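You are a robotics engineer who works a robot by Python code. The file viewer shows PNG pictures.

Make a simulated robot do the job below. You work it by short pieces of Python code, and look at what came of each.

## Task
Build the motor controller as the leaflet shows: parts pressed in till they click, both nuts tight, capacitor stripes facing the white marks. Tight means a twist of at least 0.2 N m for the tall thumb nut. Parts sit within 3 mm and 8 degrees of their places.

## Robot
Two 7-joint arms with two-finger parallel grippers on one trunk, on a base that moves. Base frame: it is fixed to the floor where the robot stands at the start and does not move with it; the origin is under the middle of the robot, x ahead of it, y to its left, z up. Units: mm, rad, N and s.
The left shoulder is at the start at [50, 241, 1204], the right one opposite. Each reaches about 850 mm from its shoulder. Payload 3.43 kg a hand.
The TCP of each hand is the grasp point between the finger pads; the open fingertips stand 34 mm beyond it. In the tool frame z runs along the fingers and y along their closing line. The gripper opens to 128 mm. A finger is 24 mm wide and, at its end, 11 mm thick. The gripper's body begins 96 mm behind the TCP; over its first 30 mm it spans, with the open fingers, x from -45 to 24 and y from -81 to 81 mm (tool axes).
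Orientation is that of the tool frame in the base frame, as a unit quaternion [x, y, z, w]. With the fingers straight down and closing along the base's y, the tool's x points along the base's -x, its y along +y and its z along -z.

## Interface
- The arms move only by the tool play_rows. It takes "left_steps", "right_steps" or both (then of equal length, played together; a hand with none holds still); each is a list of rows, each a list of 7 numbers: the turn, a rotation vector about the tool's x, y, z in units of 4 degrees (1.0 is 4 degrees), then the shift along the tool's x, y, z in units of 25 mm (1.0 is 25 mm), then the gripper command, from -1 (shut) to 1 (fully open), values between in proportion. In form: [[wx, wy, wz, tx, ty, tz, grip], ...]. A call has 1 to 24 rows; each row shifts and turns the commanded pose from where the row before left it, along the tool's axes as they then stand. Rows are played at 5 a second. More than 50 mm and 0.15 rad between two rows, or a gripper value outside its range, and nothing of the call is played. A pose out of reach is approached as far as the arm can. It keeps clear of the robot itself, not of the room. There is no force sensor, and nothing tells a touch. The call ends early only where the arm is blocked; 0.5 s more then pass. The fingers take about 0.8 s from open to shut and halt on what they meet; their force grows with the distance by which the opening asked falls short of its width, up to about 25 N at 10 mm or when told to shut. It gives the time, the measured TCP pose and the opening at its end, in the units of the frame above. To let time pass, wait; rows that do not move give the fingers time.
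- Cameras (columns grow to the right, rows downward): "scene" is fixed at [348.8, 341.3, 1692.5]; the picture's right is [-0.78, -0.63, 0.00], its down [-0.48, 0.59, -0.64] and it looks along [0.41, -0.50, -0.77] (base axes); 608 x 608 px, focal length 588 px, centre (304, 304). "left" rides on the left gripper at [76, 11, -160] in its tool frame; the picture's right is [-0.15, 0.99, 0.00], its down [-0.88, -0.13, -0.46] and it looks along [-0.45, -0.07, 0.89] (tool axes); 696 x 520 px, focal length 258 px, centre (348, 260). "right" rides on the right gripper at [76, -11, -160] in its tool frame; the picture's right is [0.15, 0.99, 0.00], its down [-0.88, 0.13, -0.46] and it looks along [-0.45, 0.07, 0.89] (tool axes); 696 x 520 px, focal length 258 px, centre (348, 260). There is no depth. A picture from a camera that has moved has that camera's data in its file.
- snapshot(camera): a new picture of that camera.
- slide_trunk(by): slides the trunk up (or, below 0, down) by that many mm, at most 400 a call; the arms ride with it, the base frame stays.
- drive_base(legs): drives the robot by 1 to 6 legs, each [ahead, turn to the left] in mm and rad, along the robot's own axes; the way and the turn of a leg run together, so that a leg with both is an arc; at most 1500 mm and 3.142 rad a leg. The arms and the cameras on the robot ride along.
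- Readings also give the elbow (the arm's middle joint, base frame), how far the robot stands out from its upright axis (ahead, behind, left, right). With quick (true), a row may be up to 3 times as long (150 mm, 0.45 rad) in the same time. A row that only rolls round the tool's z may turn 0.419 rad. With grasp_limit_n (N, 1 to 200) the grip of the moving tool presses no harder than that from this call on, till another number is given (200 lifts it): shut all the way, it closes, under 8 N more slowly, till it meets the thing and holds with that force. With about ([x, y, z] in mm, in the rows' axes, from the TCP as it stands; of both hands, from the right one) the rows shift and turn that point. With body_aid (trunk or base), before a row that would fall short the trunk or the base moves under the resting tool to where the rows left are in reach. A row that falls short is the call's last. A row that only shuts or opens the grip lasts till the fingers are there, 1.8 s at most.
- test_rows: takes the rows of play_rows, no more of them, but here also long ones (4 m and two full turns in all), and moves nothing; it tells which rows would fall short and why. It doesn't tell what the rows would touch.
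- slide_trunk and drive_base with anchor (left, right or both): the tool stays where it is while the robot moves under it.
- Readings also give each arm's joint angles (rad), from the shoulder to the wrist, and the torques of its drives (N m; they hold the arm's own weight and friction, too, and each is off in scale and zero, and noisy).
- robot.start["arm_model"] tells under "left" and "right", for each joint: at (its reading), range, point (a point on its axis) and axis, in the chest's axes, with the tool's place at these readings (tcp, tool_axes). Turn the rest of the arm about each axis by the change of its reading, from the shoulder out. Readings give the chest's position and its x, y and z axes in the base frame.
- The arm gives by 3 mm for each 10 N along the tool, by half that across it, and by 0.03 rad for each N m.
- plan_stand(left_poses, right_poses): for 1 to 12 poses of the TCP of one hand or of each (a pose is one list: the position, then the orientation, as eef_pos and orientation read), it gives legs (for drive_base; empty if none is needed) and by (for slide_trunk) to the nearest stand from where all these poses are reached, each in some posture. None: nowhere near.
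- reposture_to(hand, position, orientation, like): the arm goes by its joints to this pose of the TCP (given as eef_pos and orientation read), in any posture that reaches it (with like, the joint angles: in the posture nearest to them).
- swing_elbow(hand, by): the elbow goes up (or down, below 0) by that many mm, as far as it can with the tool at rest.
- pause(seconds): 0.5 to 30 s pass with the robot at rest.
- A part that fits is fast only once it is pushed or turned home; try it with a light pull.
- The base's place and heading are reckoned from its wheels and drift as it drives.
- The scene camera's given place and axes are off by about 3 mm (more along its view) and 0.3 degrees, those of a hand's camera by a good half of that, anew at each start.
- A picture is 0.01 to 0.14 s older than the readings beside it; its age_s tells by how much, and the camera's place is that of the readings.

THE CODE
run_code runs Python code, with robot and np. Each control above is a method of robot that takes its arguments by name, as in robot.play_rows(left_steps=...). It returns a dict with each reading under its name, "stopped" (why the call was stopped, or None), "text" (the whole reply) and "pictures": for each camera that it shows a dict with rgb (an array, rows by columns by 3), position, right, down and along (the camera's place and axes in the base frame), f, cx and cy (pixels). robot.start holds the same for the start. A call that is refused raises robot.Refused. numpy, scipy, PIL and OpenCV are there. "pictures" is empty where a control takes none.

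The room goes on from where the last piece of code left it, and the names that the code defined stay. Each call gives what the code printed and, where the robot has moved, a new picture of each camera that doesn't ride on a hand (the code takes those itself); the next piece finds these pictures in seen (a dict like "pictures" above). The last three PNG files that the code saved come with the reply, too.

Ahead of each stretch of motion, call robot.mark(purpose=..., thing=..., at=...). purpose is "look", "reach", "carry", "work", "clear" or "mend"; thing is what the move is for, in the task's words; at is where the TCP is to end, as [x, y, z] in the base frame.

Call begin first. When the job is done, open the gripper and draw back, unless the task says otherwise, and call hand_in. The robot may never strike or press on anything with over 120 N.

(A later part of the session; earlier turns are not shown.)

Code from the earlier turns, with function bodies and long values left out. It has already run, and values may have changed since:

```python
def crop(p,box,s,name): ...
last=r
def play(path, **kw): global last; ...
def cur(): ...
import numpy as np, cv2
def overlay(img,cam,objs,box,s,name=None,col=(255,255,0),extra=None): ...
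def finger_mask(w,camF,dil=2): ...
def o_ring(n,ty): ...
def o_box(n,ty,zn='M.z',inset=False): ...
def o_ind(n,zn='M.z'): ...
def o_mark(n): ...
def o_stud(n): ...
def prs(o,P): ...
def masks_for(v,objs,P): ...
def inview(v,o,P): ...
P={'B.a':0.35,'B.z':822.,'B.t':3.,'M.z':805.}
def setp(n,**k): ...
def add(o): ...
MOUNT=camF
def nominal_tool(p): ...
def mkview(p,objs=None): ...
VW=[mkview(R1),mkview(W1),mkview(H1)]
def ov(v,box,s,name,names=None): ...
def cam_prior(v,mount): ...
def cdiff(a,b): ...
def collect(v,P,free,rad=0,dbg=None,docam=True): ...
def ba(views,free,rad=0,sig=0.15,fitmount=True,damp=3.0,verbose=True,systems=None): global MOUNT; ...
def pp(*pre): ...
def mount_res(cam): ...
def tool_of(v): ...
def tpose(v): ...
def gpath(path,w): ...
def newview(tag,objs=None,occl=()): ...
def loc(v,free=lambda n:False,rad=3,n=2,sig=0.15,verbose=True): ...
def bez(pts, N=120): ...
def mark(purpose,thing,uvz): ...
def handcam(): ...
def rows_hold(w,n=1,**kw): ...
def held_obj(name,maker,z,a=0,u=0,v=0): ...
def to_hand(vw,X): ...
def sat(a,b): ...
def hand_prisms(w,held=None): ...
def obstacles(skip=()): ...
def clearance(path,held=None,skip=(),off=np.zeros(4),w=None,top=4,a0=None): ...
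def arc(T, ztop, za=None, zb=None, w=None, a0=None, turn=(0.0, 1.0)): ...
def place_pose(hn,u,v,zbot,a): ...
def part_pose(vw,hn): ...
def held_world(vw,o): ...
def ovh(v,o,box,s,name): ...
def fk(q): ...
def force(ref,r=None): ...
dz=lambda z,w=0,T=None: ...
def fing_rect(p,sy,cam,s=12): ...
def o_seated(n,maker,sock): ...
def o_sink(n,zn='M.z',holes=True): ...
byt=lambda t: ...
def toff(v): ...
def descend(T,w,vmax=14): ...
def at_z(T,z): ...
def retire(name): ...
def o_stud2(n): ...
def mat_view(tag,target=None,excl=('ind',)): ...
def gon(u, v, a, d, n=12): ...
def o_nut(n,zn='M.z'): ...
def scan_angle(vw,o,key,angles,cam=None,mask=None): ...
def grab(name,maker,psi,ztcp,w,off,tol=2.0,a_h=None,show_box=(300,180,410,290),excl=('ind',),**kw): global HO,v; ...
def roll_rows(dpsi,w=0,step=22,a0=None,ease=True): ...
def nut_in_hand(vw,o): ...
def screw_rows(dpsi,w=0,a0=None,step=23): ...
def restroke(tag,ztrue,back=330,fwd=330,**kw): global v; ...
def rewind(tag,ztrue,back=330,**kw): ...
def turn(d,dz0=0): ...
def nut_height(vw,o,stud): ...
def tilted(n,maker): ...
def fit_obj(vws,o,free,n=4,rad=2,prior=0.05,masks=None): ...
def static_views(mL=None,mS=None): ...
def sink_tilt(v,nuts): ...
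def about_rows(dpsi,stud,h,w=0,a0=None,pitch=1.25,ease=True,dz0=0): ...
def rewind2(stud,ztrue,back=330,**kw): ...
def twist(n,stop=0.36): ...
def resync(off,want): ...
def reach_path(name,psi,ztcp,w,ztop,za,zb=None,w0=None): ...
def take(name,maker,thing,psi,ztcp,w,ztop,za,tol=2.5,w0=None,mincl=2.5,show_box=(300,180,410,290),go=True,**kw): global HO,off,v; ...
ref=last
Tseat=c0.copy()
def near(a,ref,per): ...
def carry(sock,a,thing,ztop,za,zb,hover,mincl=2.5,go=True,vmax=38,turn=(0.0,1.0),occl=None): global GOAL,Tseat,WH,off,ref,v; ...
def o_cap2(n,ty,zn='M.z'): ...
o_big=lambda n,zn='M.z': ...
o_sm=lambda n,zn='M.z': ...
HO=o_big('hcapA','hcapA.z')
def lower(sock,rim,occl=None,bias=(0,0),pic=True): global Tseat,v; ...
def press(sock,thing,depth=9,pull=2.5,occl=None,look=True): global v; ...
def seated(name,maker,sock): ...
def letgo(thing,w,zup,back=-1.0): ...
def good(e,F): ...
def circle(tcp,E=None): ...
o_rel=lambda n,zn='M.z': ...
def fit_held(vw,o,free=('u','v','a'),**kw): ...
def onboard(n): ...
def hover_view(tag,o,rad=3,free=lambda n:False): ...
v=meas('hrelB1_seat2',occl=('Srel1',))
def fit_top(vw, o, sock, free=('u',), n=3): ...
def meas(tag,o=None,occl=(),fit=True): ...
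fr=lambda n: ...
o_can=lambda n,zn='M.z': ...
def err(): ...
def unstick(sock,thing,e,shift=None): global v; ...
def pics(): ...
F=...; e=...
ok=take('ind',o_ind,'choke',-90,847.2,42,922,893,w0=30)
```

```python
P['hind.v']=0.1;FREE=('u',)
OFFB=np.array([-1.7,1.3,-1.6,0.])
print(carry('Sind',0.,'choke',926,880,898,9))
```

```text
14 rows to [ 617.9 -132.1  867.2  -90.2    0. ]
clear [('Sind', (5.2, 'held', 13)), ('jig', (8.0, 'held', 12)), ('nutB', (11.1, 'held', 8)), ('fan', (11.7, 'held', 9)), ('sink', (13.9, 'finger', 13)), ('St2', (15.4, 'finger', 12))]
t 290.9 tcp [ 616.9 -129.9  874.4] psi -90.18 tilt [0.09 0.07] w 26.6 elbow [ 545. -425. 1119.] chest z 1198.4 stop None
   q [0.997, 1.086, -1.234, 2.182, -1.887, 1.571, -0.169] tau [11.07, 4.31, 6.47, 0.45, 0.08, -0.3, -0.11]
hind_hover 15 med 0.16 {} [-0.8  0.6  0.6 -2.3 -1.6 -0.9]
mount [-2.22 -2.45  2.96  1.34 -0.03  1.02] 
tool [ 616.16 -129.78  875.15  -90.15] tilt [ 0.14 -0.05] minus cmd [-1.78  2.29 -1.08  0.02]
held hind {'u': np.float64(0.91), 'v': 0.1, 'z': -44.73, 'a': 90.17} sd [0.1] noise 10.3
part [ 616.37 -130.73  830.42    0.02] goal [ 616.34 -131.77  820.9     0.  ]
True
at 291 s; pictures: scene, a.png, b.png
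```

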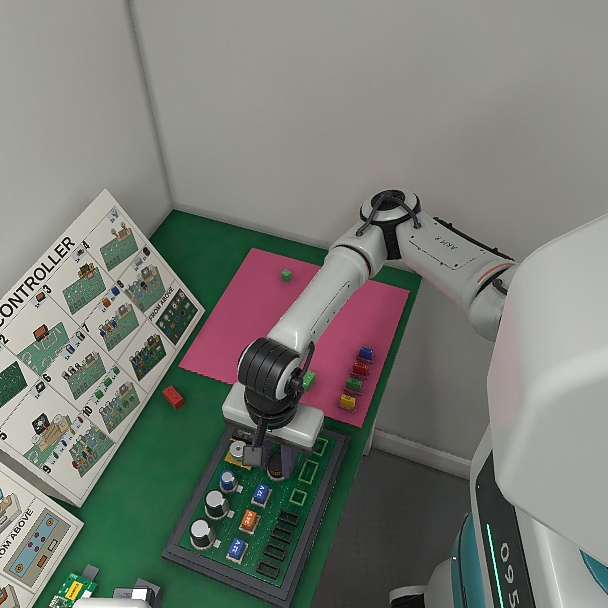

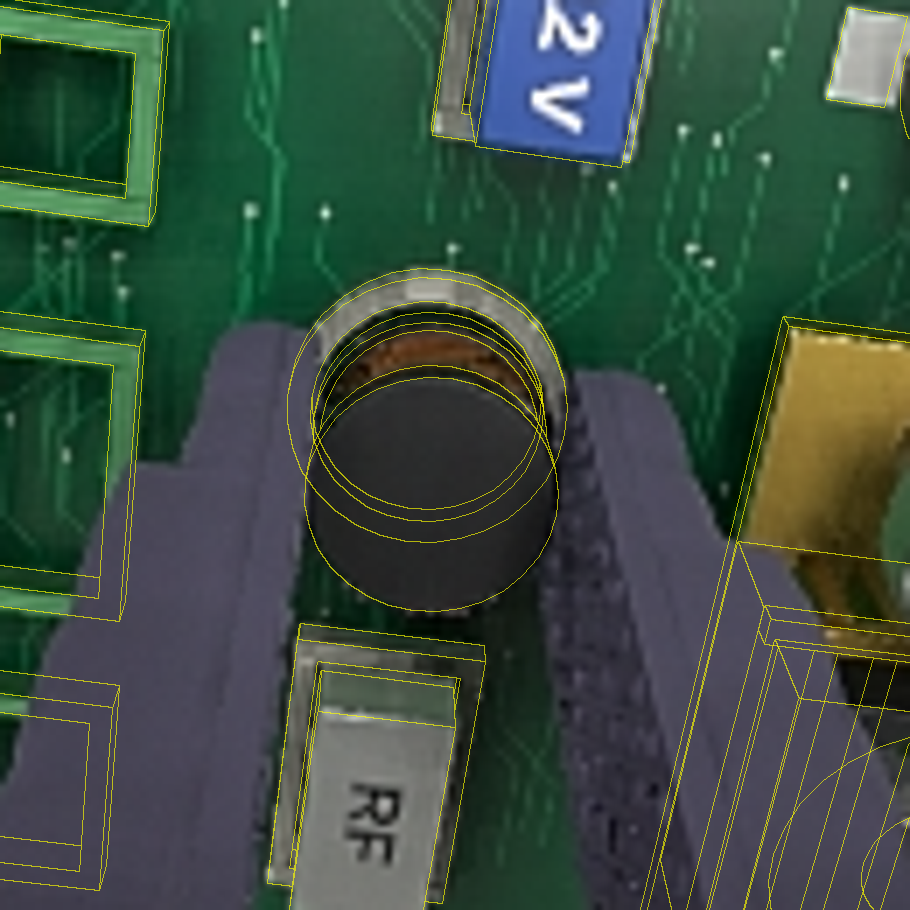

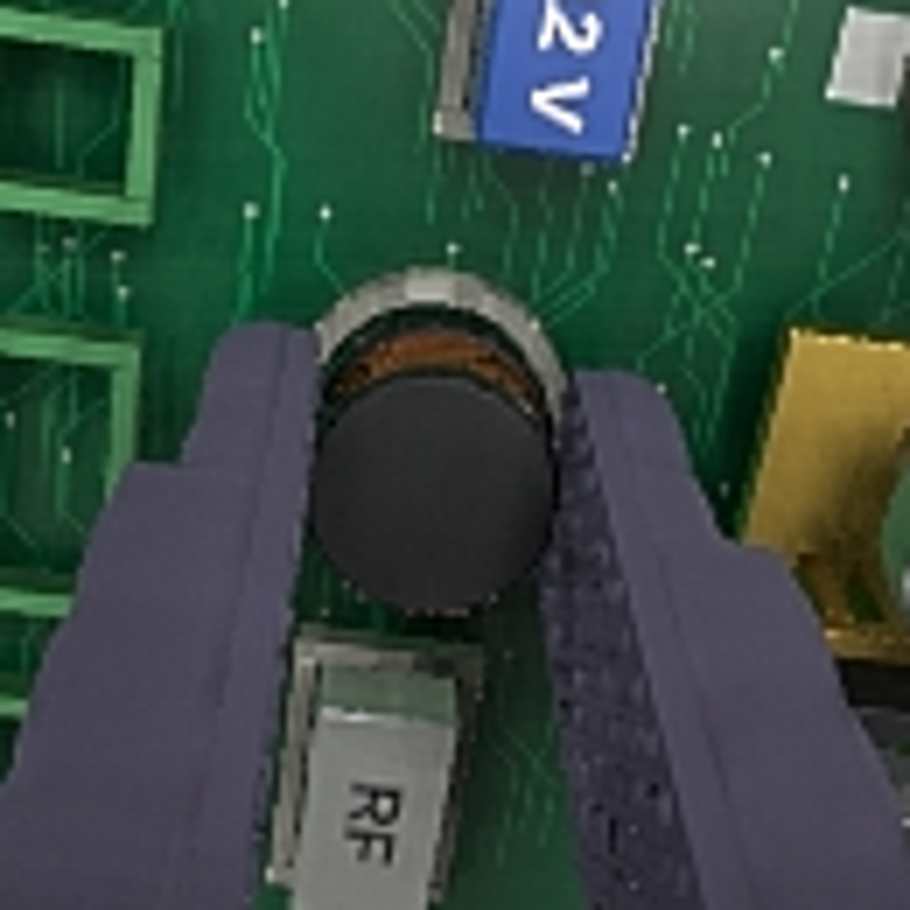

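```python
def aim():
    global Tseat
    hn=HO.name;d=-err();c0=cur();Tseat=c0.copy();Tseat[:4]+=d
    x=np.array([P[hn+'.u'],P[hn+'.v']]);R=lambda a:np.array([[np.cos(a),-np.sin(a)],[np.sin(a),np.cos(a)]])
    Tseat[:2]-=R(np.radians(Tseat[3]))@x-R(np.radians(c0[3]))@x
    print('corr',d.round(2));return d
def lower2(sock,rim,gain=0.8):
    global v,Tseat
    d=aim();h=-d[2];z1=rim+0.6
    play([dz(z1+(h-z1)*0.45),dz(z1)])
    v=meas(HO.name+'_rim',occl=(sock,));c0=cur();d=aim()
    Tseat[[0,1,3]]=c0[[0,1,3]]+np.where(np.abs(d[[0,1,3]])>0.2,d[[0,1,3]]*gain,0)
    h=-d[2];zs=([h-0.2] if np.abs(d[:2]).max()>0.45 else [])+[rim-1.5]
    while zs[-1]-3>-0.2: zs.append(zs[-1]-3)
    zs.append(-1);play([dz(z) for z in zs])
    F=force(ref);v=meas(HO.name+'_seat',occl=(sock,));e=err();print('  minus goal',e.round(2));return e,F
P['hind.u']=0.95
e,F=lower2('Sind',4)
if good(e,F): e,F=press('Sind','choke',pull=1.6)
else: pics()
```

```text
corr [-0.03 -1.   -9.52 -0.02]
t 291.8 tcp [ 617.9 -130.8  869.6] psi -90.18 tilt [0.09 0.07] w 26.6 elbow [ 548. -424. 1116.] chest z 1198.4 stop None
   q [0.988, 1.086, -1.241, 2.176, -1.897, 1.56, -0.173] tau [11.03, 4.53, 6.58, 0.59, 0.1, -0.33, -0.2]
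hind_rim 15 med 0.13 {} [-1.1  0.5  0.9 -2.7  1.5 -0.7]
mount [-2.22 -2.45  2.96  1.34 -0.04  1.02] 
tool [ 616.34 -130.68  870.04  -90.19] tilt [ 0.16 -0.12] minus cmd [-1.57  2.4  -1.27 -0.  ]
  in hand u: top fit [0.9] kept 0.95
  part [ 616.56 -131.72  825.31   -0.02]
corr [-0.22 -0.05 -4.41  0.02]
t 292.5 tcp [ 618.1 -131.   865.5] psi -90.18 tilt [0.09 0.07] w 26.6 elbow [ 545. -424. 1115.] chest z 1198.4 stop None
   q [0.979, 1.086, -1.244, 2.171, -1.909, 1.55, -0.175] tau [9.87, 4.57, 5.12, 0.58, -0.2, -0.51, -0.02]
force on part (U,V,Z) [ 0.2  0.6 -5.2] torque [ 0.   -0.2  -0.08]
hind_seat 15 med 0.12 {} [-1.1  0.5  0.4 -3.1 -0.2 -1.3]
mount [-2.22 -2.45  2.96  1.34 -0.04  1.02] 
tool [ 616.23 -131.07  865.63  -90.17] tilt [ 0.12 -0.06] minus cmd [-1.51  2.01 -0.27  0.02]
  in hand u: top fit [0.89] kept 0.95
  part [ 616.41 -132.06  820.9    -0.  ]
  minus goal [ 0.08 -0.29  0.   -0.  ]
t 293.4 tcp [ 616.8 -131.   864.3] psi -90.02 tilt [0.25 0.04] w 26.6 elbow [ 547. -424. 1112.] chest z 1198.6 stop None
   q [0.974, 1.084, -1.246, 2.168, -1.915, 1.545, -0.178] tau [5.19, 2.48, -0.03, -0.67, -0.32, -1.08, -0.04]
force on part (U,V,Z) [  0.5   3.7 -24.7] torque [-0.14 -0.34 -0.05]
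hind_press 15 med 0.12 {} [-0.6  0.2  0.2 -1.6 -1.  -0.4]
mount [-2.22 -2.45  2.96  1.34 -0.04  1.02] 
tool [ 616.12 -131.32  864.43  -90.16] tilt [ 0.39 -0.04] minus cmd [-1.61  1.76  6.54  0.02]
  in hand u: top fit [1.01] kept 0.95
  part [ 616.52 -132.3   819.71    0.  ]
t 294.5 tcp [ 617.1 -130.8  866.6] psi -90.02 tilt [0.19 0.13] w 26.6 elbow [ 547. -426. 1113.] chest z 1199.9 stop None
   q [0.979, 1.087, -1.239, 2.175, -1.904, 1.553, -0.175] tau [11.83, 3.67, 5.93, 0.44, -0.05, -0.14, -0.09]
force on part (U,V,Z) [ 0.1 -0.1 -0.3] torque [-0.13 -0.07 -0.01]
hind_pull 15 med 0.12 {} [-0.8  0.3  1.  -2.2 -0.5 -1.1]
mount [-2.22 -2.45  2.96  1.34 -0.04  1.02] 
tool [ 616.17 -131.43  867.73  -90.16] tilt [ 0.23 -0.02] minus cmd [-1.56  1.64 -0.77  0.03]
  in hand u: top fit [1.12] kept 0.95
  part [ 616.45 -132.4   823.      0.01]
  minus goal [ 0.11 -0.63  2.1   0.01]
at 295 s; pictures: scene, a.png, b.png
```

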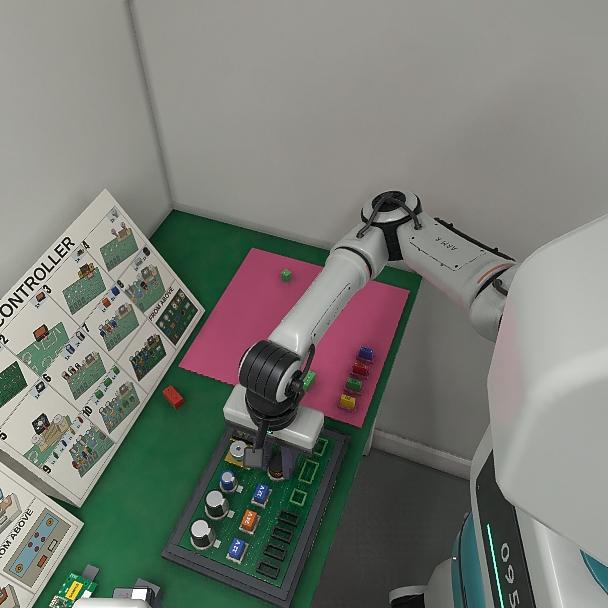

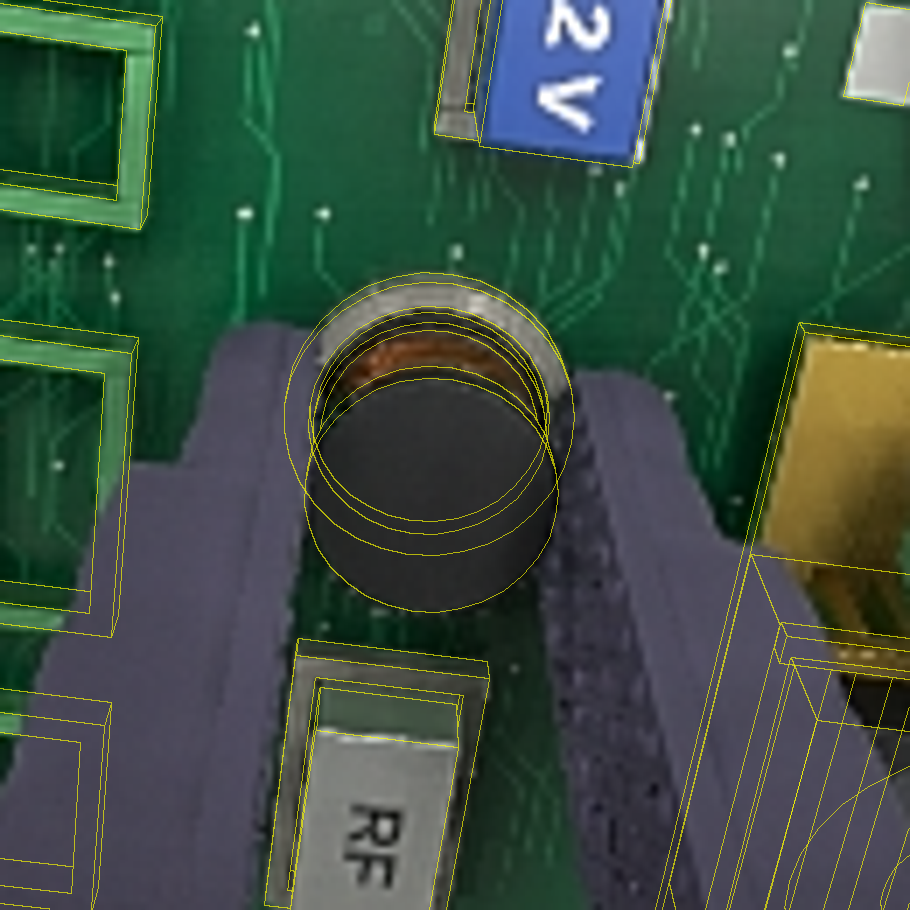

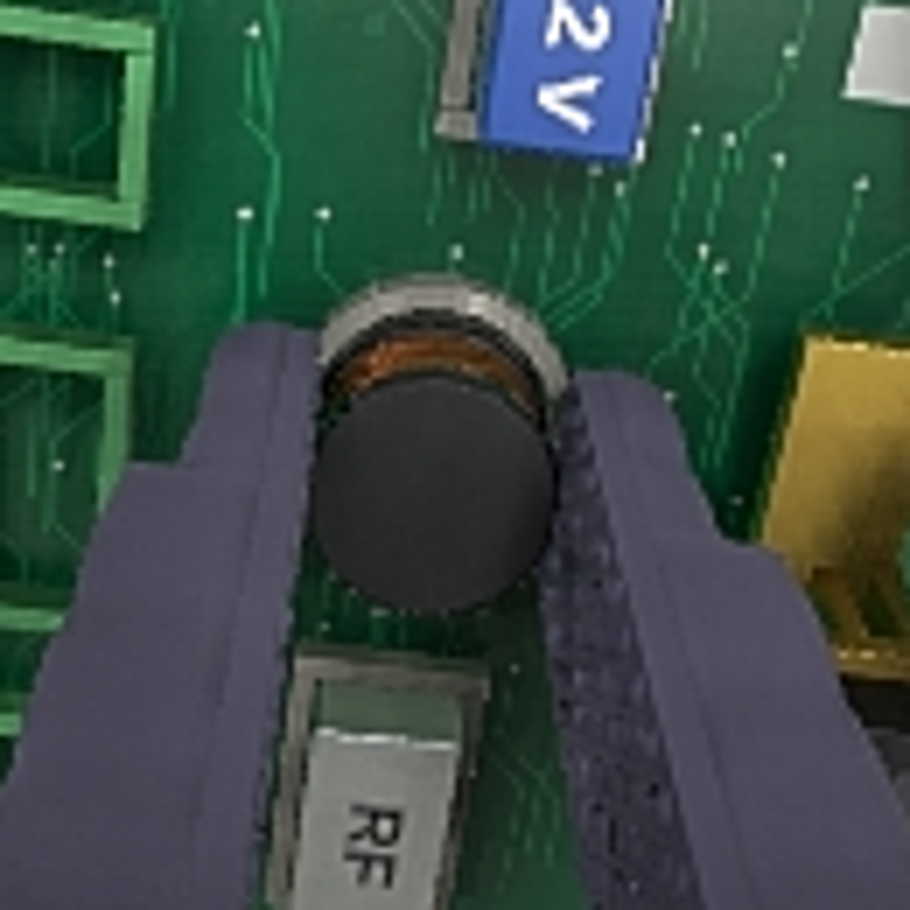

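```python
mark('mend','choke',Tseat)
play([dz(6),dz(11),dz(11)])
ref=last
v=meas('hind_up',occl=('Sind',));fit_held(v,HO,occl=('Sind',))
e,F=lower2('Sind',4)
def press2(sock,thing,depth=9,net=1.8):
    # press, then pull by a set distance above where the part ended
    global v,Tseat
    hn=HO.name;mark('work',thing,Tseat);o0=byt(hn+'_rim')['off'][2] if any(w_['tag']==hn+'_rim' for w_ in VW) else -1.3
    play([dz(-1-(depth-1)*s) for s in (0.33,0.7,1,1)]);force(ref);v=meas(hn+'_press',occl=(sock,))
    z0=tpose(v)[0][2];Tseat[2]=z0-o0;print('  neutral moved to',Tseat[2].round(2))
    play([dz(-depth/2),dz(-1),dz(net*0.6),dz(net)])
    F=force(ref);v=meas(hn+'_pull',occl=(sock,));e=err();rise=tpose(v)[0][2]-z0
    print('  minus goal',e.round(2),'RISE %.2f of %.1f'%(rise,net));pics();return e,F,rise
def byt(t): return [w_ for w_ in VW if w_['tag']==t][-1]
if good(e,F): e,F,rise=press2('Sind','choke')
else: pics()
```

```text
t 295.3 tcp [ 616.4 -132.2  875.3] psi -90.02 tilt [0.25 0.04] w 26.6 elbow [ 546. -422. 1116.] chest z 1199.9 stop None
   q [0.995, 1.091, -1.227, 2.183, -1.885, 1.573, -0.173] tau [11.81, 3.55, 6.38, 0.73, 0.07, -0.01, -0.1]
hind_up 15 med 0.13 {} [-0.2  0.8  0.7 -1.2 -1.1  2.4]
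mount [-2.22 -2.45  2.96  1.34 -0.04  1.02] 
tool [ 616.44 -131.44  876.    -90.13] tilt [ 0.22 -0.04] minus cmd [-1.29  1.63 -1.9   0.05]
  in hand u: top fit [0.88] kept 0.95
  part [ 616.71 -132.42  831.27    0.03]
held hind {'u': np.float64(0.88), 'v': 0.1, 'z': -44.73, 'a': 90.17} sd [0.1] noise 11.8
corr [ -0.38   0.58 -10.37  -0.03]
t 296.0 tcp [ 617.3 -131.1  869.7] psi -90.02 tilt [0.19 0.13] w 26.6 elbow [ 549. -424. 1116.] chest z 1199.9 stop None
   q [0.984, 1.084, -1.236, 2.176, -1.897, 1.562, -0.171] tau [10.71, 4.59, 5.86, 0.93, -0.03, -0.31, -0.14]
hind_rim 15 med 0.13 {} [-1.2  0.9  0.6 -0.5  0.3  0.7]
mount [-2.22 -2.45  2.96  1.35 -0.04  1.02] 
tool [ 616.26 -130.12  870.59  -90.14] tilt [ 0.14 -0.02] minus cmd [-1.1   2.37 -1.54  0.07]
  in hand u: top fit [1.12] kept 0.88
  part [ 616.47 -131.02  825.86    0.02]
corr [-0.13 -0.75 -4.96 -0.02]
t 296.9 tcp [ 616.9 -131.7  864.6] psi -90.02 tilt [0.25 0.04] w 26.6 elbow [ 549. -423. 1114.] chest z 1199.9 stop None
   q [0.974, 1.084, -1.241, 2.173, -1.911, 1.552, -0.173] tau [9.46, 4.13, 5.22, 0.37, 0.0, -0.44, -0.08]
force on part (U,V,Z) [ 0.4  1.  -6.7] torque [ 0.14 -0.03 -0.02]
hind_seat 15 med 0.16 {} [-0.7  0.7  0.7 -1.4 -0.7 -2.2]
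mount [-2.22 -2.45  2.96  1.35 -0.04  1.02] 
tool [ 615.92 -131.12  865.2   -90.14] tilt [ 0.24 -0.07] minus cmd [-1.44  1.98 -0.97  0.07]
  in hand u: top fit [1.06] kept 0.88
  part [ 616.2  -132.05  820.47    0.02]
  minus goal [-0.13 -0.28 -0.43  0.02]
t 297.8 tcp [ 616.2 -132.5  864.7] psi -90.18 tilt [0.25 0.04] w 26.6 elbow [ 549. -423. 1114.] chest z 1198.6 stop None
   q [0.97, 1.082, -1.243, 2.168, -1.916, 1.55, -0.176] tau [5.15, 1.49, 1.04, -0.18, -0.07, -1.4, -0.09]
force on part (U,V,Z) [  0.4   5.6 -24. ] torque [ 0.   -0.23 -0.  ]
hind_press 15 med 0.14 {} [-0.4  0.2 -0.1 -3.2 -1.7 -1.4]
mount [-2.22 -2.45  2.96  1.35 -0.05  1.02] 
tool [ 616.27 -131.3   864.36  -90.16] tilt [ 0.32 -0.1 ] minus cmd [-1.09  1.8   6.19  0.06]
  in hand u: top fit [1.02] kept 0.88
  part [ 616.62 -132.25  819.63    0.01]
  neutral moved to 865.9
t 298.7 tcp [ 616.1 -132.5  864.7] psi -90.18 tilt [ 0.16 -0.03] w 26.6 elbow [ 549. -423. 1114.] chest z 1197.8 stop None
   q [0.97, 1.084, -1.241, 2.173, -1.915, 1.552, -0.171] tau [13.45, 2.91, 7.61, 1.19, 0.23, -0.32, -0.03]
force on part (U,V,Z) [-0.2  1.4  4.4] torque [-0.01  0.05 -0.07]
hind_pull 15 med 0.13 {} [-0.1  0.8  0.1 -1.3 -1.3 -0.5]
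mount [-2.22 -2.45  2.96  1.35 -0.05  1.02] 
tool [ 616.28 -131.33  864.36  -90.15] tilt [ 0.28 -0.08] minus cmd [-1.08  1.77 -3.34  0.06]
  in hand u: top fit [1.06] kept 0.88
  part [ 616.6  -132.26  819.63    0.01]
  minus goal [ 0.26 -0.49 -1.27  0.01] RISE 0.00 of 1.8
at 299 s; pictures: scene, a.png, b.png
```

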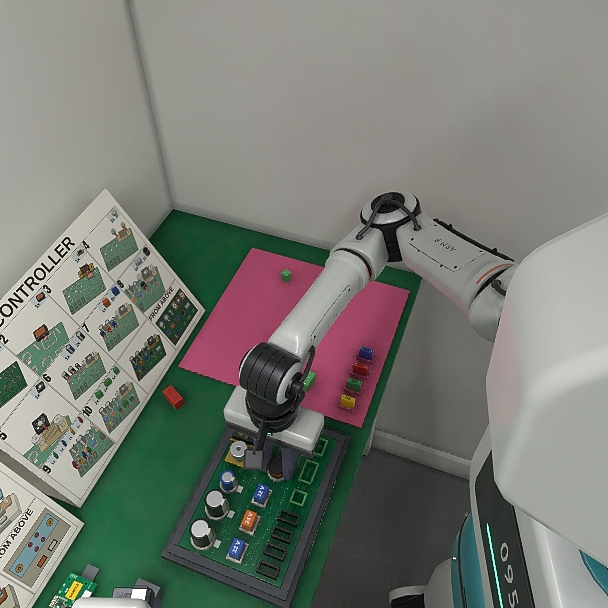

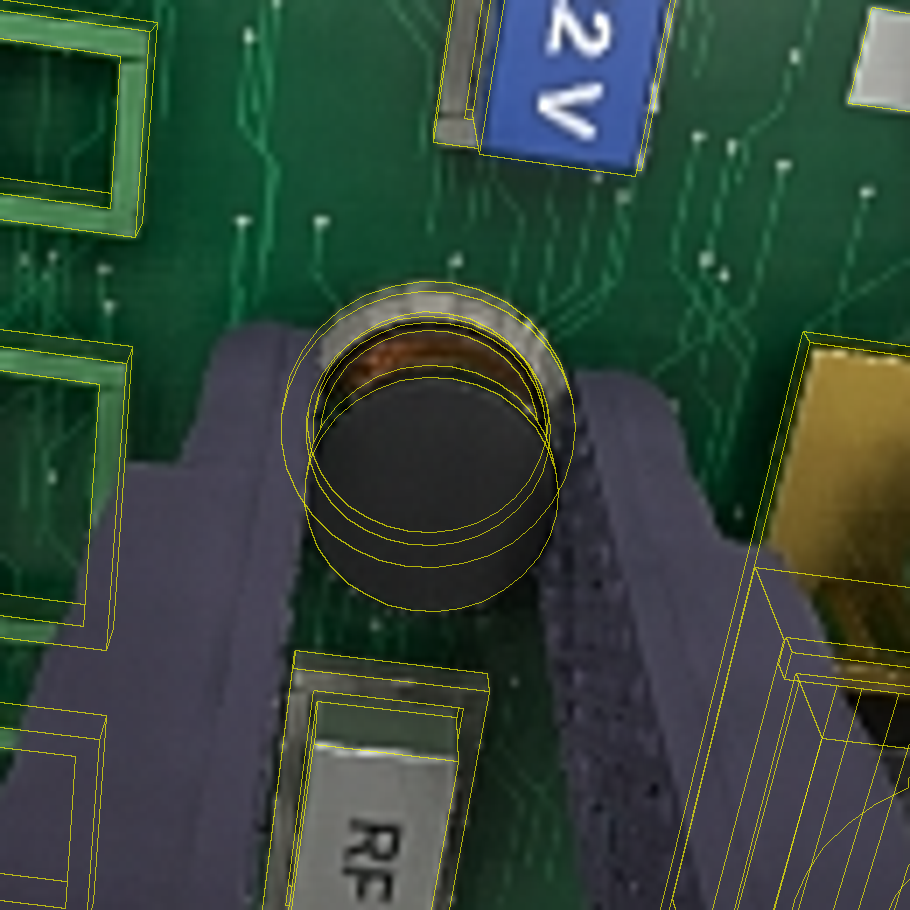

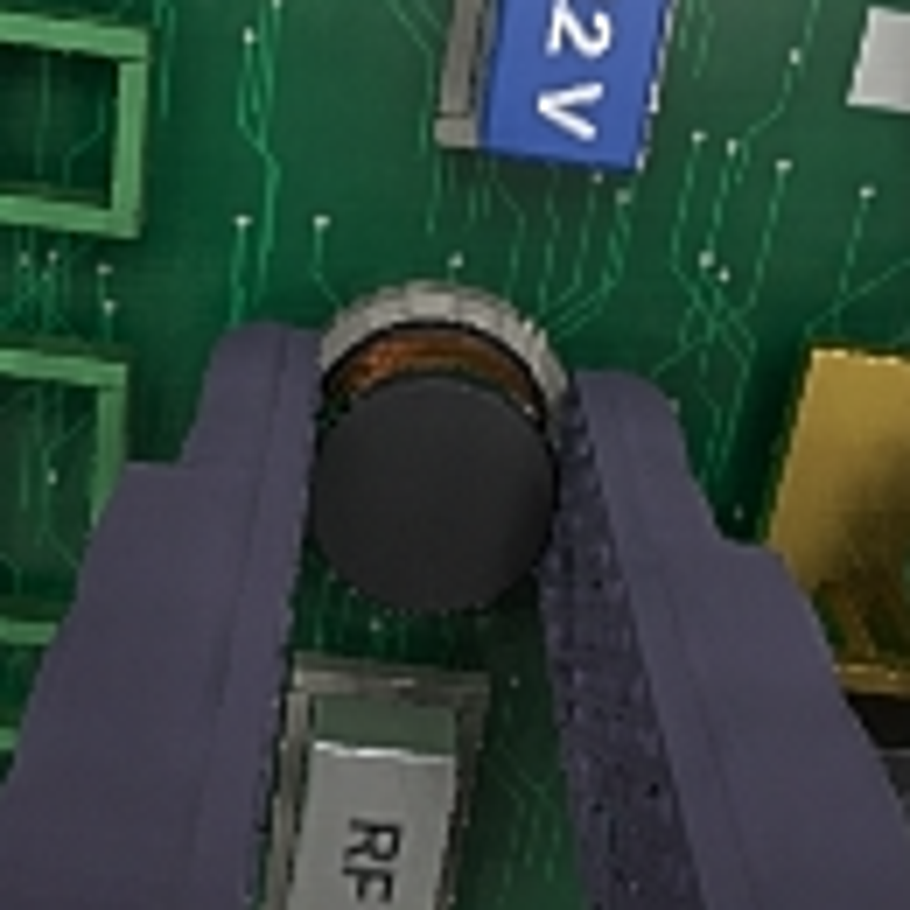

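```python
o_fu=lambda n,zn='M.z':o_box(n,'fuse',zn)
P['hind.u']=0.98
seated('ind',o_ind,'Sind');P['ind.z']=821.3
pp('fuse','fR','fY','fB','fG','Sf1','Sf2','Sf3','Sf4');print({k:round(P[k],2) for k in P if k.lower().startswith('fus') or k.startswith('hold') or k.startswith('fH')})
letgo('choke',35,895,back=0)
FREE=None;OFFM=np.array([-0.8,2.1,-1.7,0.1])
ok=take('fR',o_fu,'red fuse',P['fR.a']-90,853.3,35,900,892)
print(ok)
if ok:
    FREE=('u',);P['hfR.v']=0.;fit_held(v,HO)
    overlay(v['img'],handcam(),[HO.fn(P)],(300,180,410,290),8,'a.png')
    crop(v['p'],(300,180,410,290),8,'b.png')
```

```text
Sf1: u=571.74 v=9.52 | Sf2: u=571.92 v=-16.38 | Sf3: u=572.13 v=-42.26 | Sf4: u=572.28 v=-68.14 | fY: u=554.57 v=-290.66 a=0.60 | fG: u=554.78 v=-326.49 a=0.42 | fR: u=554.95 v=-362.40 a=0.21 | fB: u=555.09 v=-398.33 a=0.72 | fuse: l=22.83 w=7.70 h=27.45
{'fuse.l': np.float64(22.83), 'fuse.w': np.float64(7.7), 'fuse.h': np.float64(27.45), 'hold.l': np.float64(25.77), 'hold.w': np.float64(10.98), 'hold.h': np.float64(6.24)}
t 299.7 tcp [ 616.1 -132.2  865. ] psi -90.18 tilt [ 0.16 -0.03] w 34.5 elbow [ 549. -423. 1114.] chest z 1198.1 stop None
   q [0.97, 1.084, -1.239, 2.173, -1.915, 1.552, -0.173] tau [11.22, 4.25, 5.68, 1.08, 0.02, -0.19, -0.06]
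clear [('ind', (3.9, 'finger', 1)), ('fR', (6.1, 'finger', 11)), ('St2', (8.8, 'finger', 0)), ('St4', (8.9, 'finger', 0)), ('sink', (9.3, 'finger', 0)), ('jig', (10.7, 'finger', 0))]
t 302.5 tcp [ 555.4 -362.5  854. ] psi -89.77 tilt [-0.19 -0.14] w 34.5 elbow [ 371. -521. 1265.] chest z 1198.1 stop None
   q [0.782, 1.925, -1.407, 2.279, -1.772, 0.965, -0.787] tau [1.2, 8.63, 3.82, 0.22, -0.06, -0.29, -0.07]
fR_pre 6 med 0.09 {} [-0.1 -0.2 -0.6 -0.2 -0.3  2.9]
mount [-2.22 -2.45  2.96  1.35 -0.05  1.02] max step 0.86
tool [ 555.01 -362.22  852.97  -89.65] tilt [-0.13 -0.04] minus cmd [-0.74  2.29 -2.03  0.24]
fR [np.float64(554.97), np.float64(-362.57), np.float64(3.0)] moved [np.float64(0.02), np.float64(-0.16), np.float64(2.79)] seen
in hand frame [  0.32   0.07 -49.6 ]
t 303.3 tcp [ 555.3 -360.7  853. ] psi -89.77 tilt [-0.19 -0.14] w 23.0 elbow [ 371. -524. 1264.] chest z 1198.1 stop None
   q [0.782, 1.922, -1.405, 2.278, -1.772, 0.967, -0.785] tau [2.08, 9.14, 4.25, -0.04, 0.02, -0.14, -0.15]
tool [ 555.83 -361.57  853.05  -89.69] tilt [-0.15 -0.13] minus cmd [ 0.08  2.93 -1.95  0.21]
held hfR {'u': np.float64(1.8), 'v': np.float64(0.2), 'z': -50.08, 'a': np.float64(90.1)} sd [0.08 0.44 0.66] noise 10.3
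True
held hfR {'u': np.float64(1.8), 'v': 0.0, 'z': -50.08, 'a': np.float64(90.1)} sd [0.07] noise 10.3
at 303 s; pictures: scene, a.png, b.png
```

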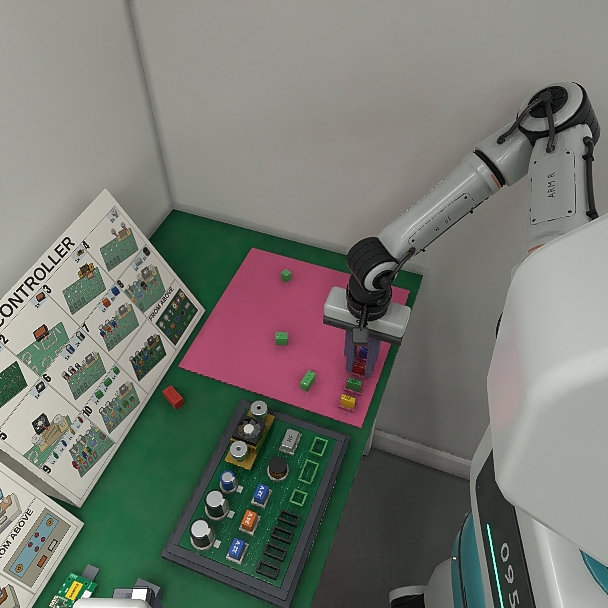

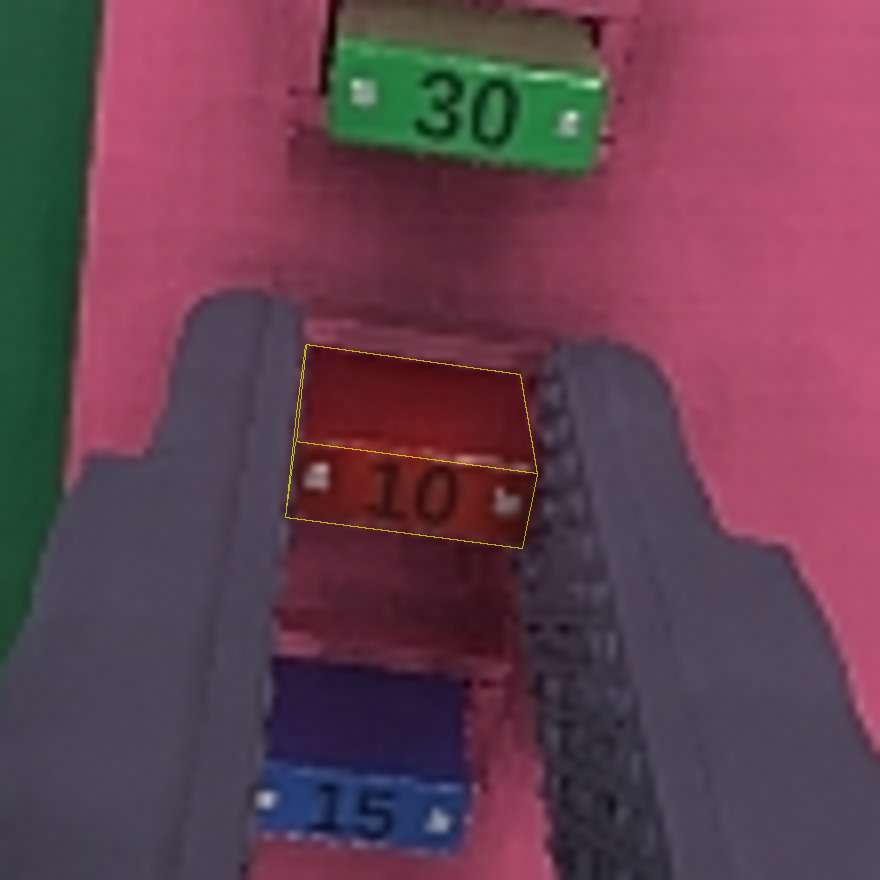

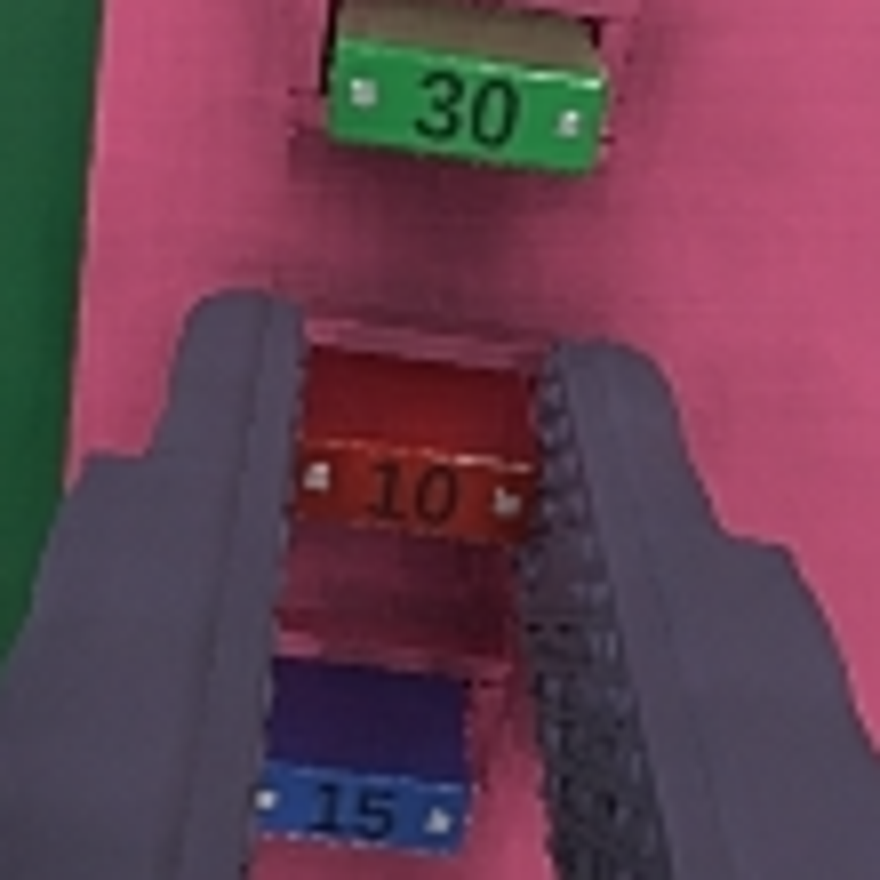

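```python
P['hfR.a']=90.;P['hfR.u']=1.5
OFFB=np.array([-1.5,1.5,-1.5,0.05])
print(carry('Sf1',0.4,'red fuse',903,888,895,14.5))
def fit_tilt(vw,name,maker,sock=None):
    n='t'+name;hn='h'+name;setp(n,u=P[hn+'.u'],v=P[hn+'.v'],z=P[hn+'.z'],a=P[hn+'.a'],tu=0,tv=0)
    o=tilted(n,maker);m=finger_mask(vw['p']['w'],MOUNT,1)
    w_=dict(img=vw['img'],cam=handcam(),mask=m)
    fit_obj([w_],o,('u','tv'),rad=0);return o
o=fit_tilt(v,'fR',o_fu)
```

```text
15 rows to [573.2   9.5 872.5 -89.6   0. ]
clear [('Sf1', (4.8, 'held', 13)), ('jig', (13.5, 'held', 13)), ('Sf2', (15.1, 'held', 13)), ('fB', (19.2, 'finger', 0)), ('fG', (19.2, 'held', 2)), ('fY', (20.6, 'held', 4))]
t 306.5 tcp [572.4  11.2 885.4] psi -89.77 tilt [-0.04  0.25] w 23.0 elbow [ 601. -286. 1073.] chest z 1201.8 stop None
   q [1.052, 0.583, -1.279, 2.061, -1.957, 1.752, 0.152] tau [13.39, 0.29, 6.24, 1.48, -0.07, -0.25, -0.09]
hfR_hover 7 med 0.27 {} [ 0.3 -0.5 -0.2 -1.5 -0.9  2.2]
mount [-2.22 -2.45  2.96  1.35 -0.05  1.02] 
tool [572.18  10.46 885.06 -89.7 ] tilt [0.01 0.18] minus cmd [-1.05  0.94 -1.92 -0.05]
held hfR {'u': np.float64(1.58), 'v': 0.0, 'z': -50.08, 'a': 90.0} sd [0.12] noise 11.7
part [572.19   9.03 834.98   0.3 ] goal [571.74   9.52 820.9    0.4 ]
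True
tfR {'u': 0.57, 'tv': 2.8} sd [0.09 0.31]
at 307 s; pictures: scene, a.png, b.png
```

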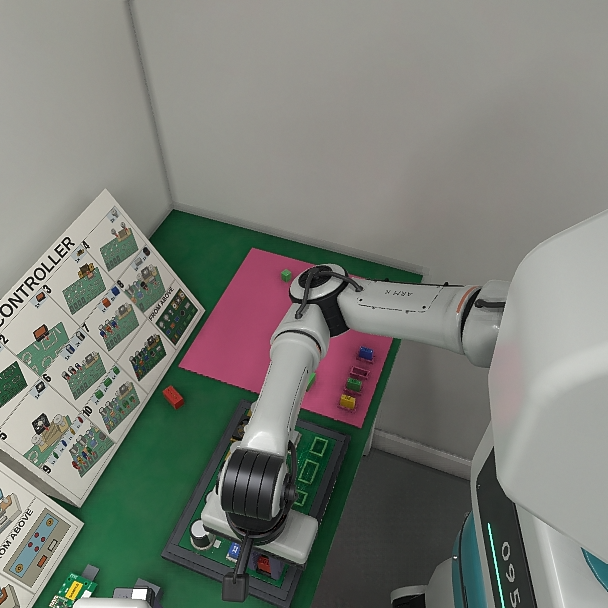

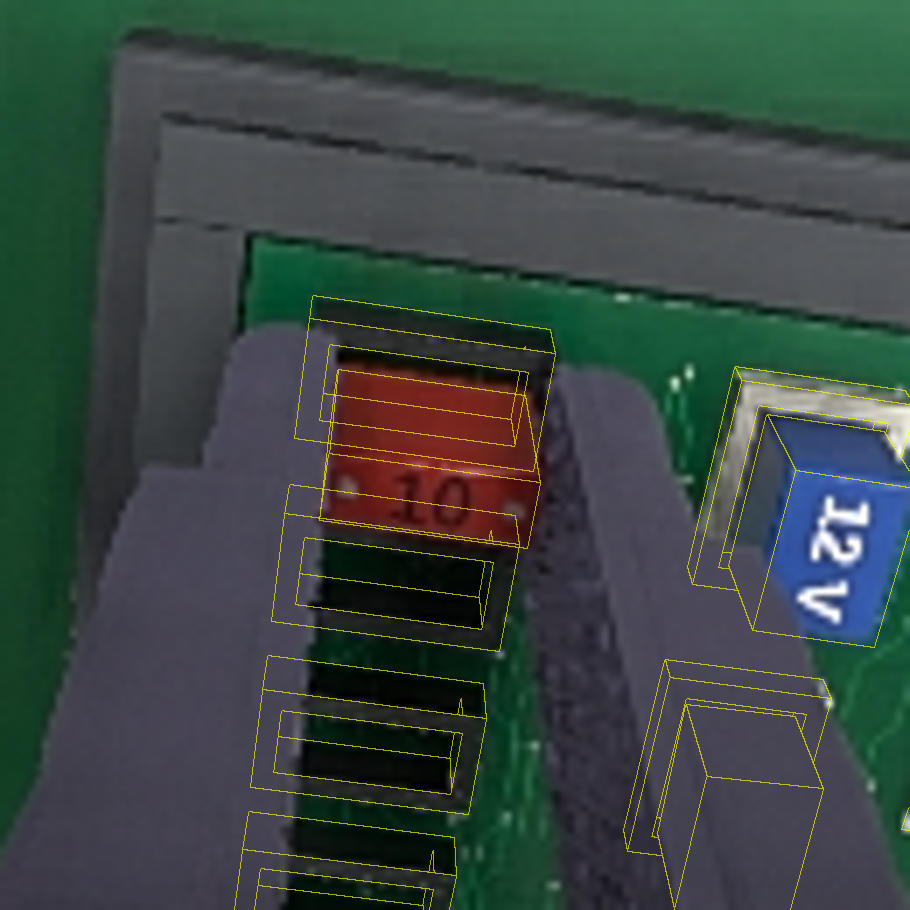

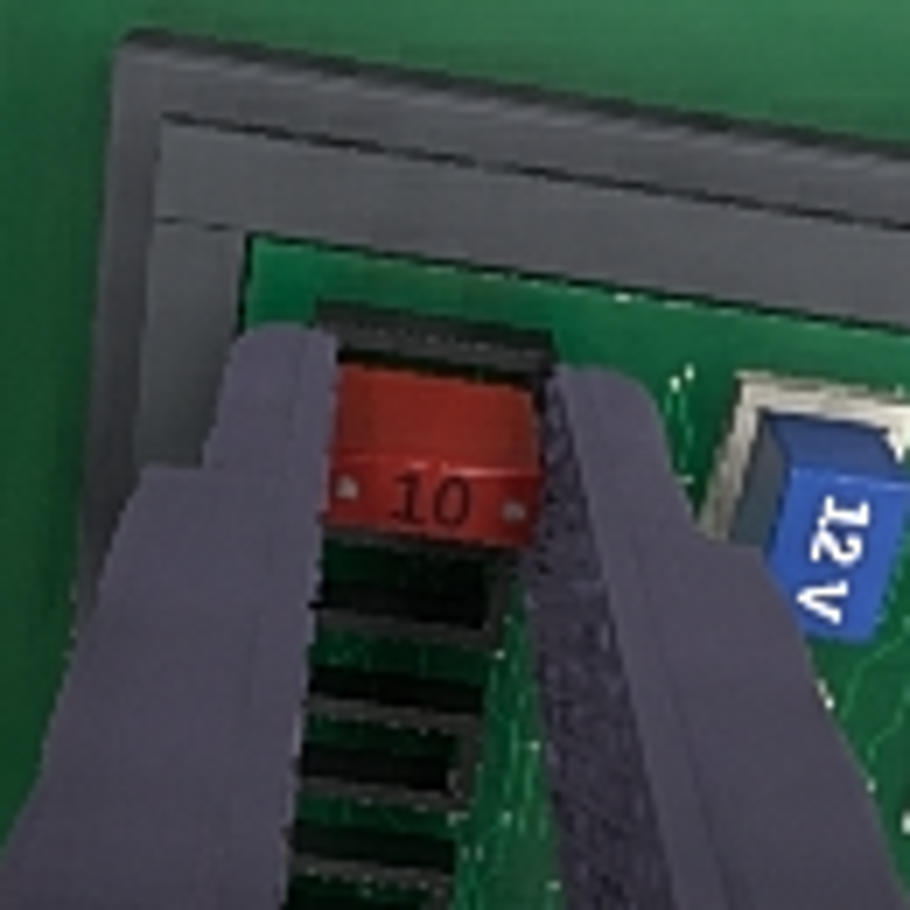

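```python
for t,nm,mk in(('hrelO_hover','relO',o_rel),('relO_grip','relO',o_rel),('hrelB1_hover','relB1',o_rel),('relB1_grip','relB1',o_rel),('hrelB2_hover','relB2',o_rel),('relB2_grip','relB2',o_rel),('hcan_hover','can',o_can)):
    print(t,end=' ');fit_tilt(byt(t),nm,mk)
o=fit_tilt(v,'fR',o_fu)
overlay(v['img'],handcam(),[o.fn(P)],(325,205,380,260),16,'a.png')
crop(byt('fR_pre')['p'],(325,205,380,260),16,'b.png');crop(byt('fR_grip')['p'],(325,205,380,260),16,'c.png')
print({k:np.round(x,2).tolist() for k,x in v['sh'].items()})
```

```text
hrelO_hover trelO {'u': 2.1, 'tv': 0.2} sd [0.17 0.68]
relO_grip trelO {'u': 2.18, 'tv': 1.9} sd [0.15 0.46]
hrelB1_hover trelB1 {'u': 0.46, 'tv': 0.03} sd [0.1 0.3]
relB1_grip trelB1 {'u': 0.54, 'tv': -0.28} sd [0.11 0.44]
hrelB2_hover trelB2 {'u': -0.52, 'tv': 1.72} sd [0.13 1.06]
relB2_grip trelB2 {'u': 0.24, 'tv': 0.62} sd [0.09 0.39]
hcan_hover tcan {'u': 0.63, 'tv': -2.13} sd [0.26 0.91]
tfR {'u': 0.57, 'tv': 2.8} sd [0.09 0.31]
{'Sf2': [0.19, 0.02], 'Sf3': [-0.49, -0.11], 'Sf4': [-0.26, -0.12], 'mk1': [0.14, 0.06], 'capA': [-0.05, -0.24], 'capB': [0.01, 0.06], 'relB1': [0.12, 0.39]}
at 307 s; pictures: a.png, b.png, c.png
```

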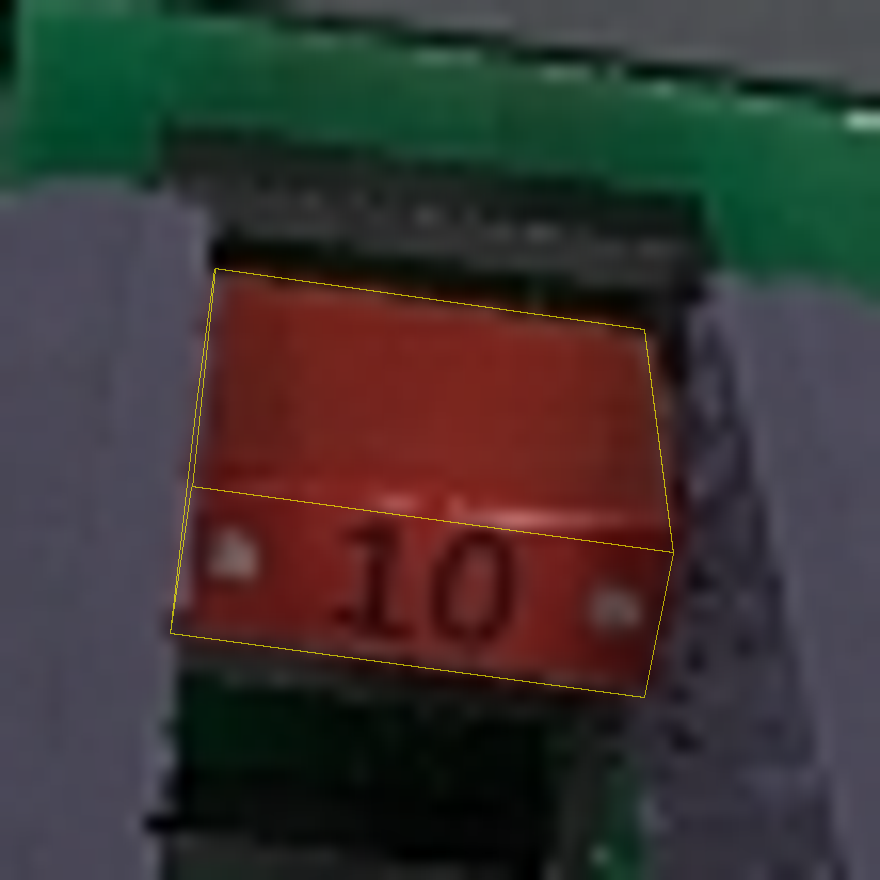

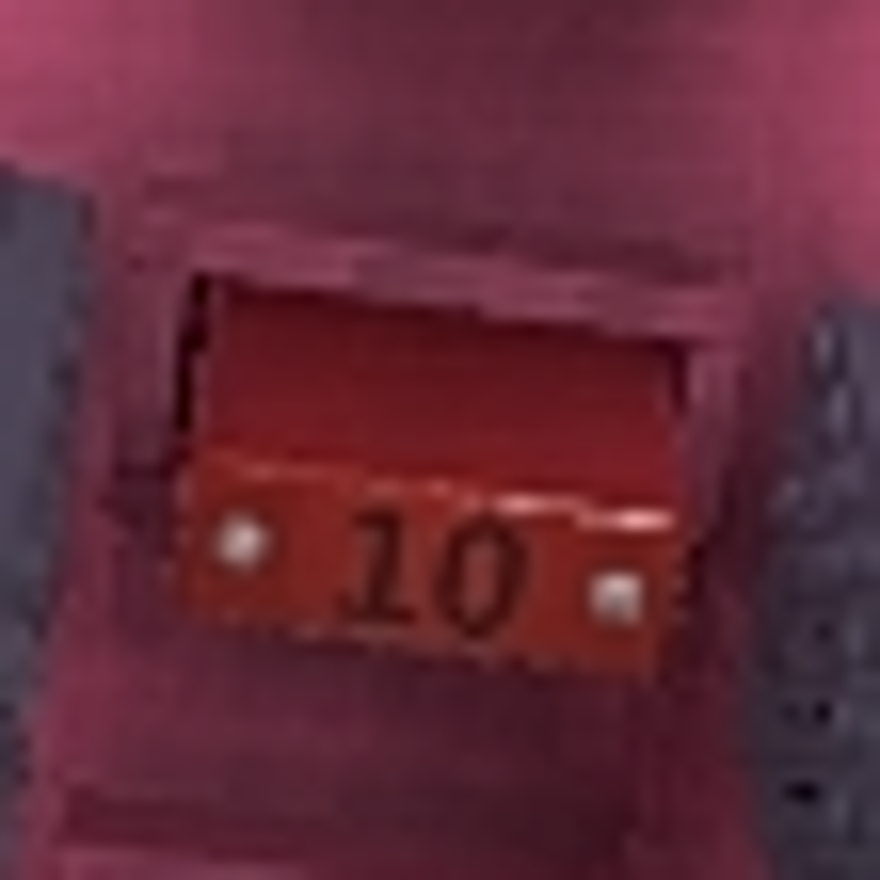

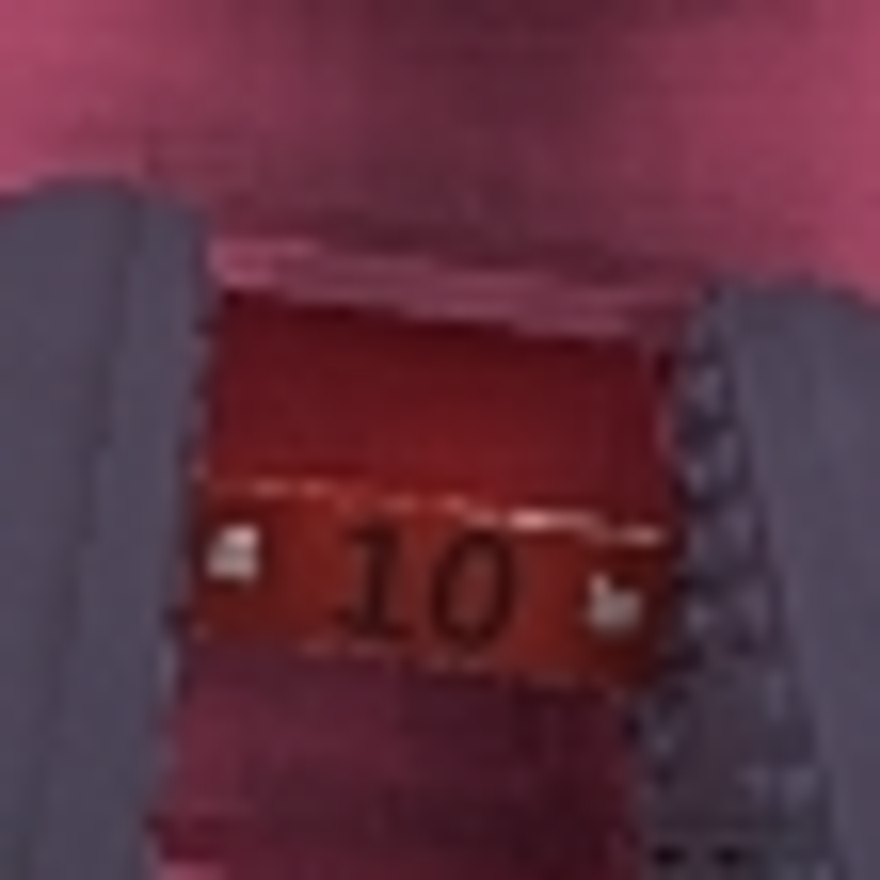

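```python
P['hfR.u']=1.15
e,F=lower2('Sf1',9.6)
if good(e,F): e,F,rise=press2('Sf1','red fuse',net=1.9)
else: pics()
```

```text
corr [ -0.45   0.05 -14.08   0.1 ]
t 307.2 tcp [573.3  11.3 881.7] psi -89.77 tilt [-0.04  0.25] w 23.0 elbow [ 599. -284. 1074.] chest z 1201.8 stop None
   q [1.047, 0.583, -1.285, 2.058, -1.965, 1.745, 0.148] tau [13.45, 0.62, 6.17, 0.88, -0.04, -0.28, -0.07]
hfR_rim 7 med 0.31 {} [-0.1 -0.8 -0.1 -1.8 -0.3 -1.5]
mount [-2.22 -2.45  2.96  1.35 -0.05  1.02] 
tool [572.1   10.68 881.61 -89.72] tilt [-0.05  0.02] minus cmd [-0.67  1.1  -1.49 -0.17]
  in hand u: top fit [1.65] kept 1.15
  part [572.06   9.55 831.53   0.28]
corr [ -0.32  -0.03 -10.63   0.12]
t 308.3 tcp [572.7  10.5 874.2] psi -89.77 tilt [0.03 0.16] w 23.0 elbow [ 598. -282. 1069.] chest z 1201.9 stop None
   q [1.035, 0.579, -1.297, 2.047, -1.984, 1.735, 0.145] tau [10.27, -0.9, 3.66, -0.02, -0.17, -1.12, -0.09]
force on part (U,V,Z) [ -0.    4.1 -11.9] torque [-0.08  0.02  0.  ]
hfR_seat 7 med 0.18 {} [-0.1 -0.3 -0.1 -1.2  1.4 -0.9]
mount [-2.22 -2.45  2.96  1.35 -0.05  1.02] 
tool [571.91  10.25 874.19 -89.76] tilt [0.06 0.01] minus cmd [-0.6   0.68  2.72 -0.2 ]
  in hand u: top fit [1.75] kept 1.15
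  part [571.97   9.11 824.11   0.24]
  minus goal [ 0.23 -0.4   3.21 -0.16]
at 308 s; pictures: scene, a.png, b.png
```

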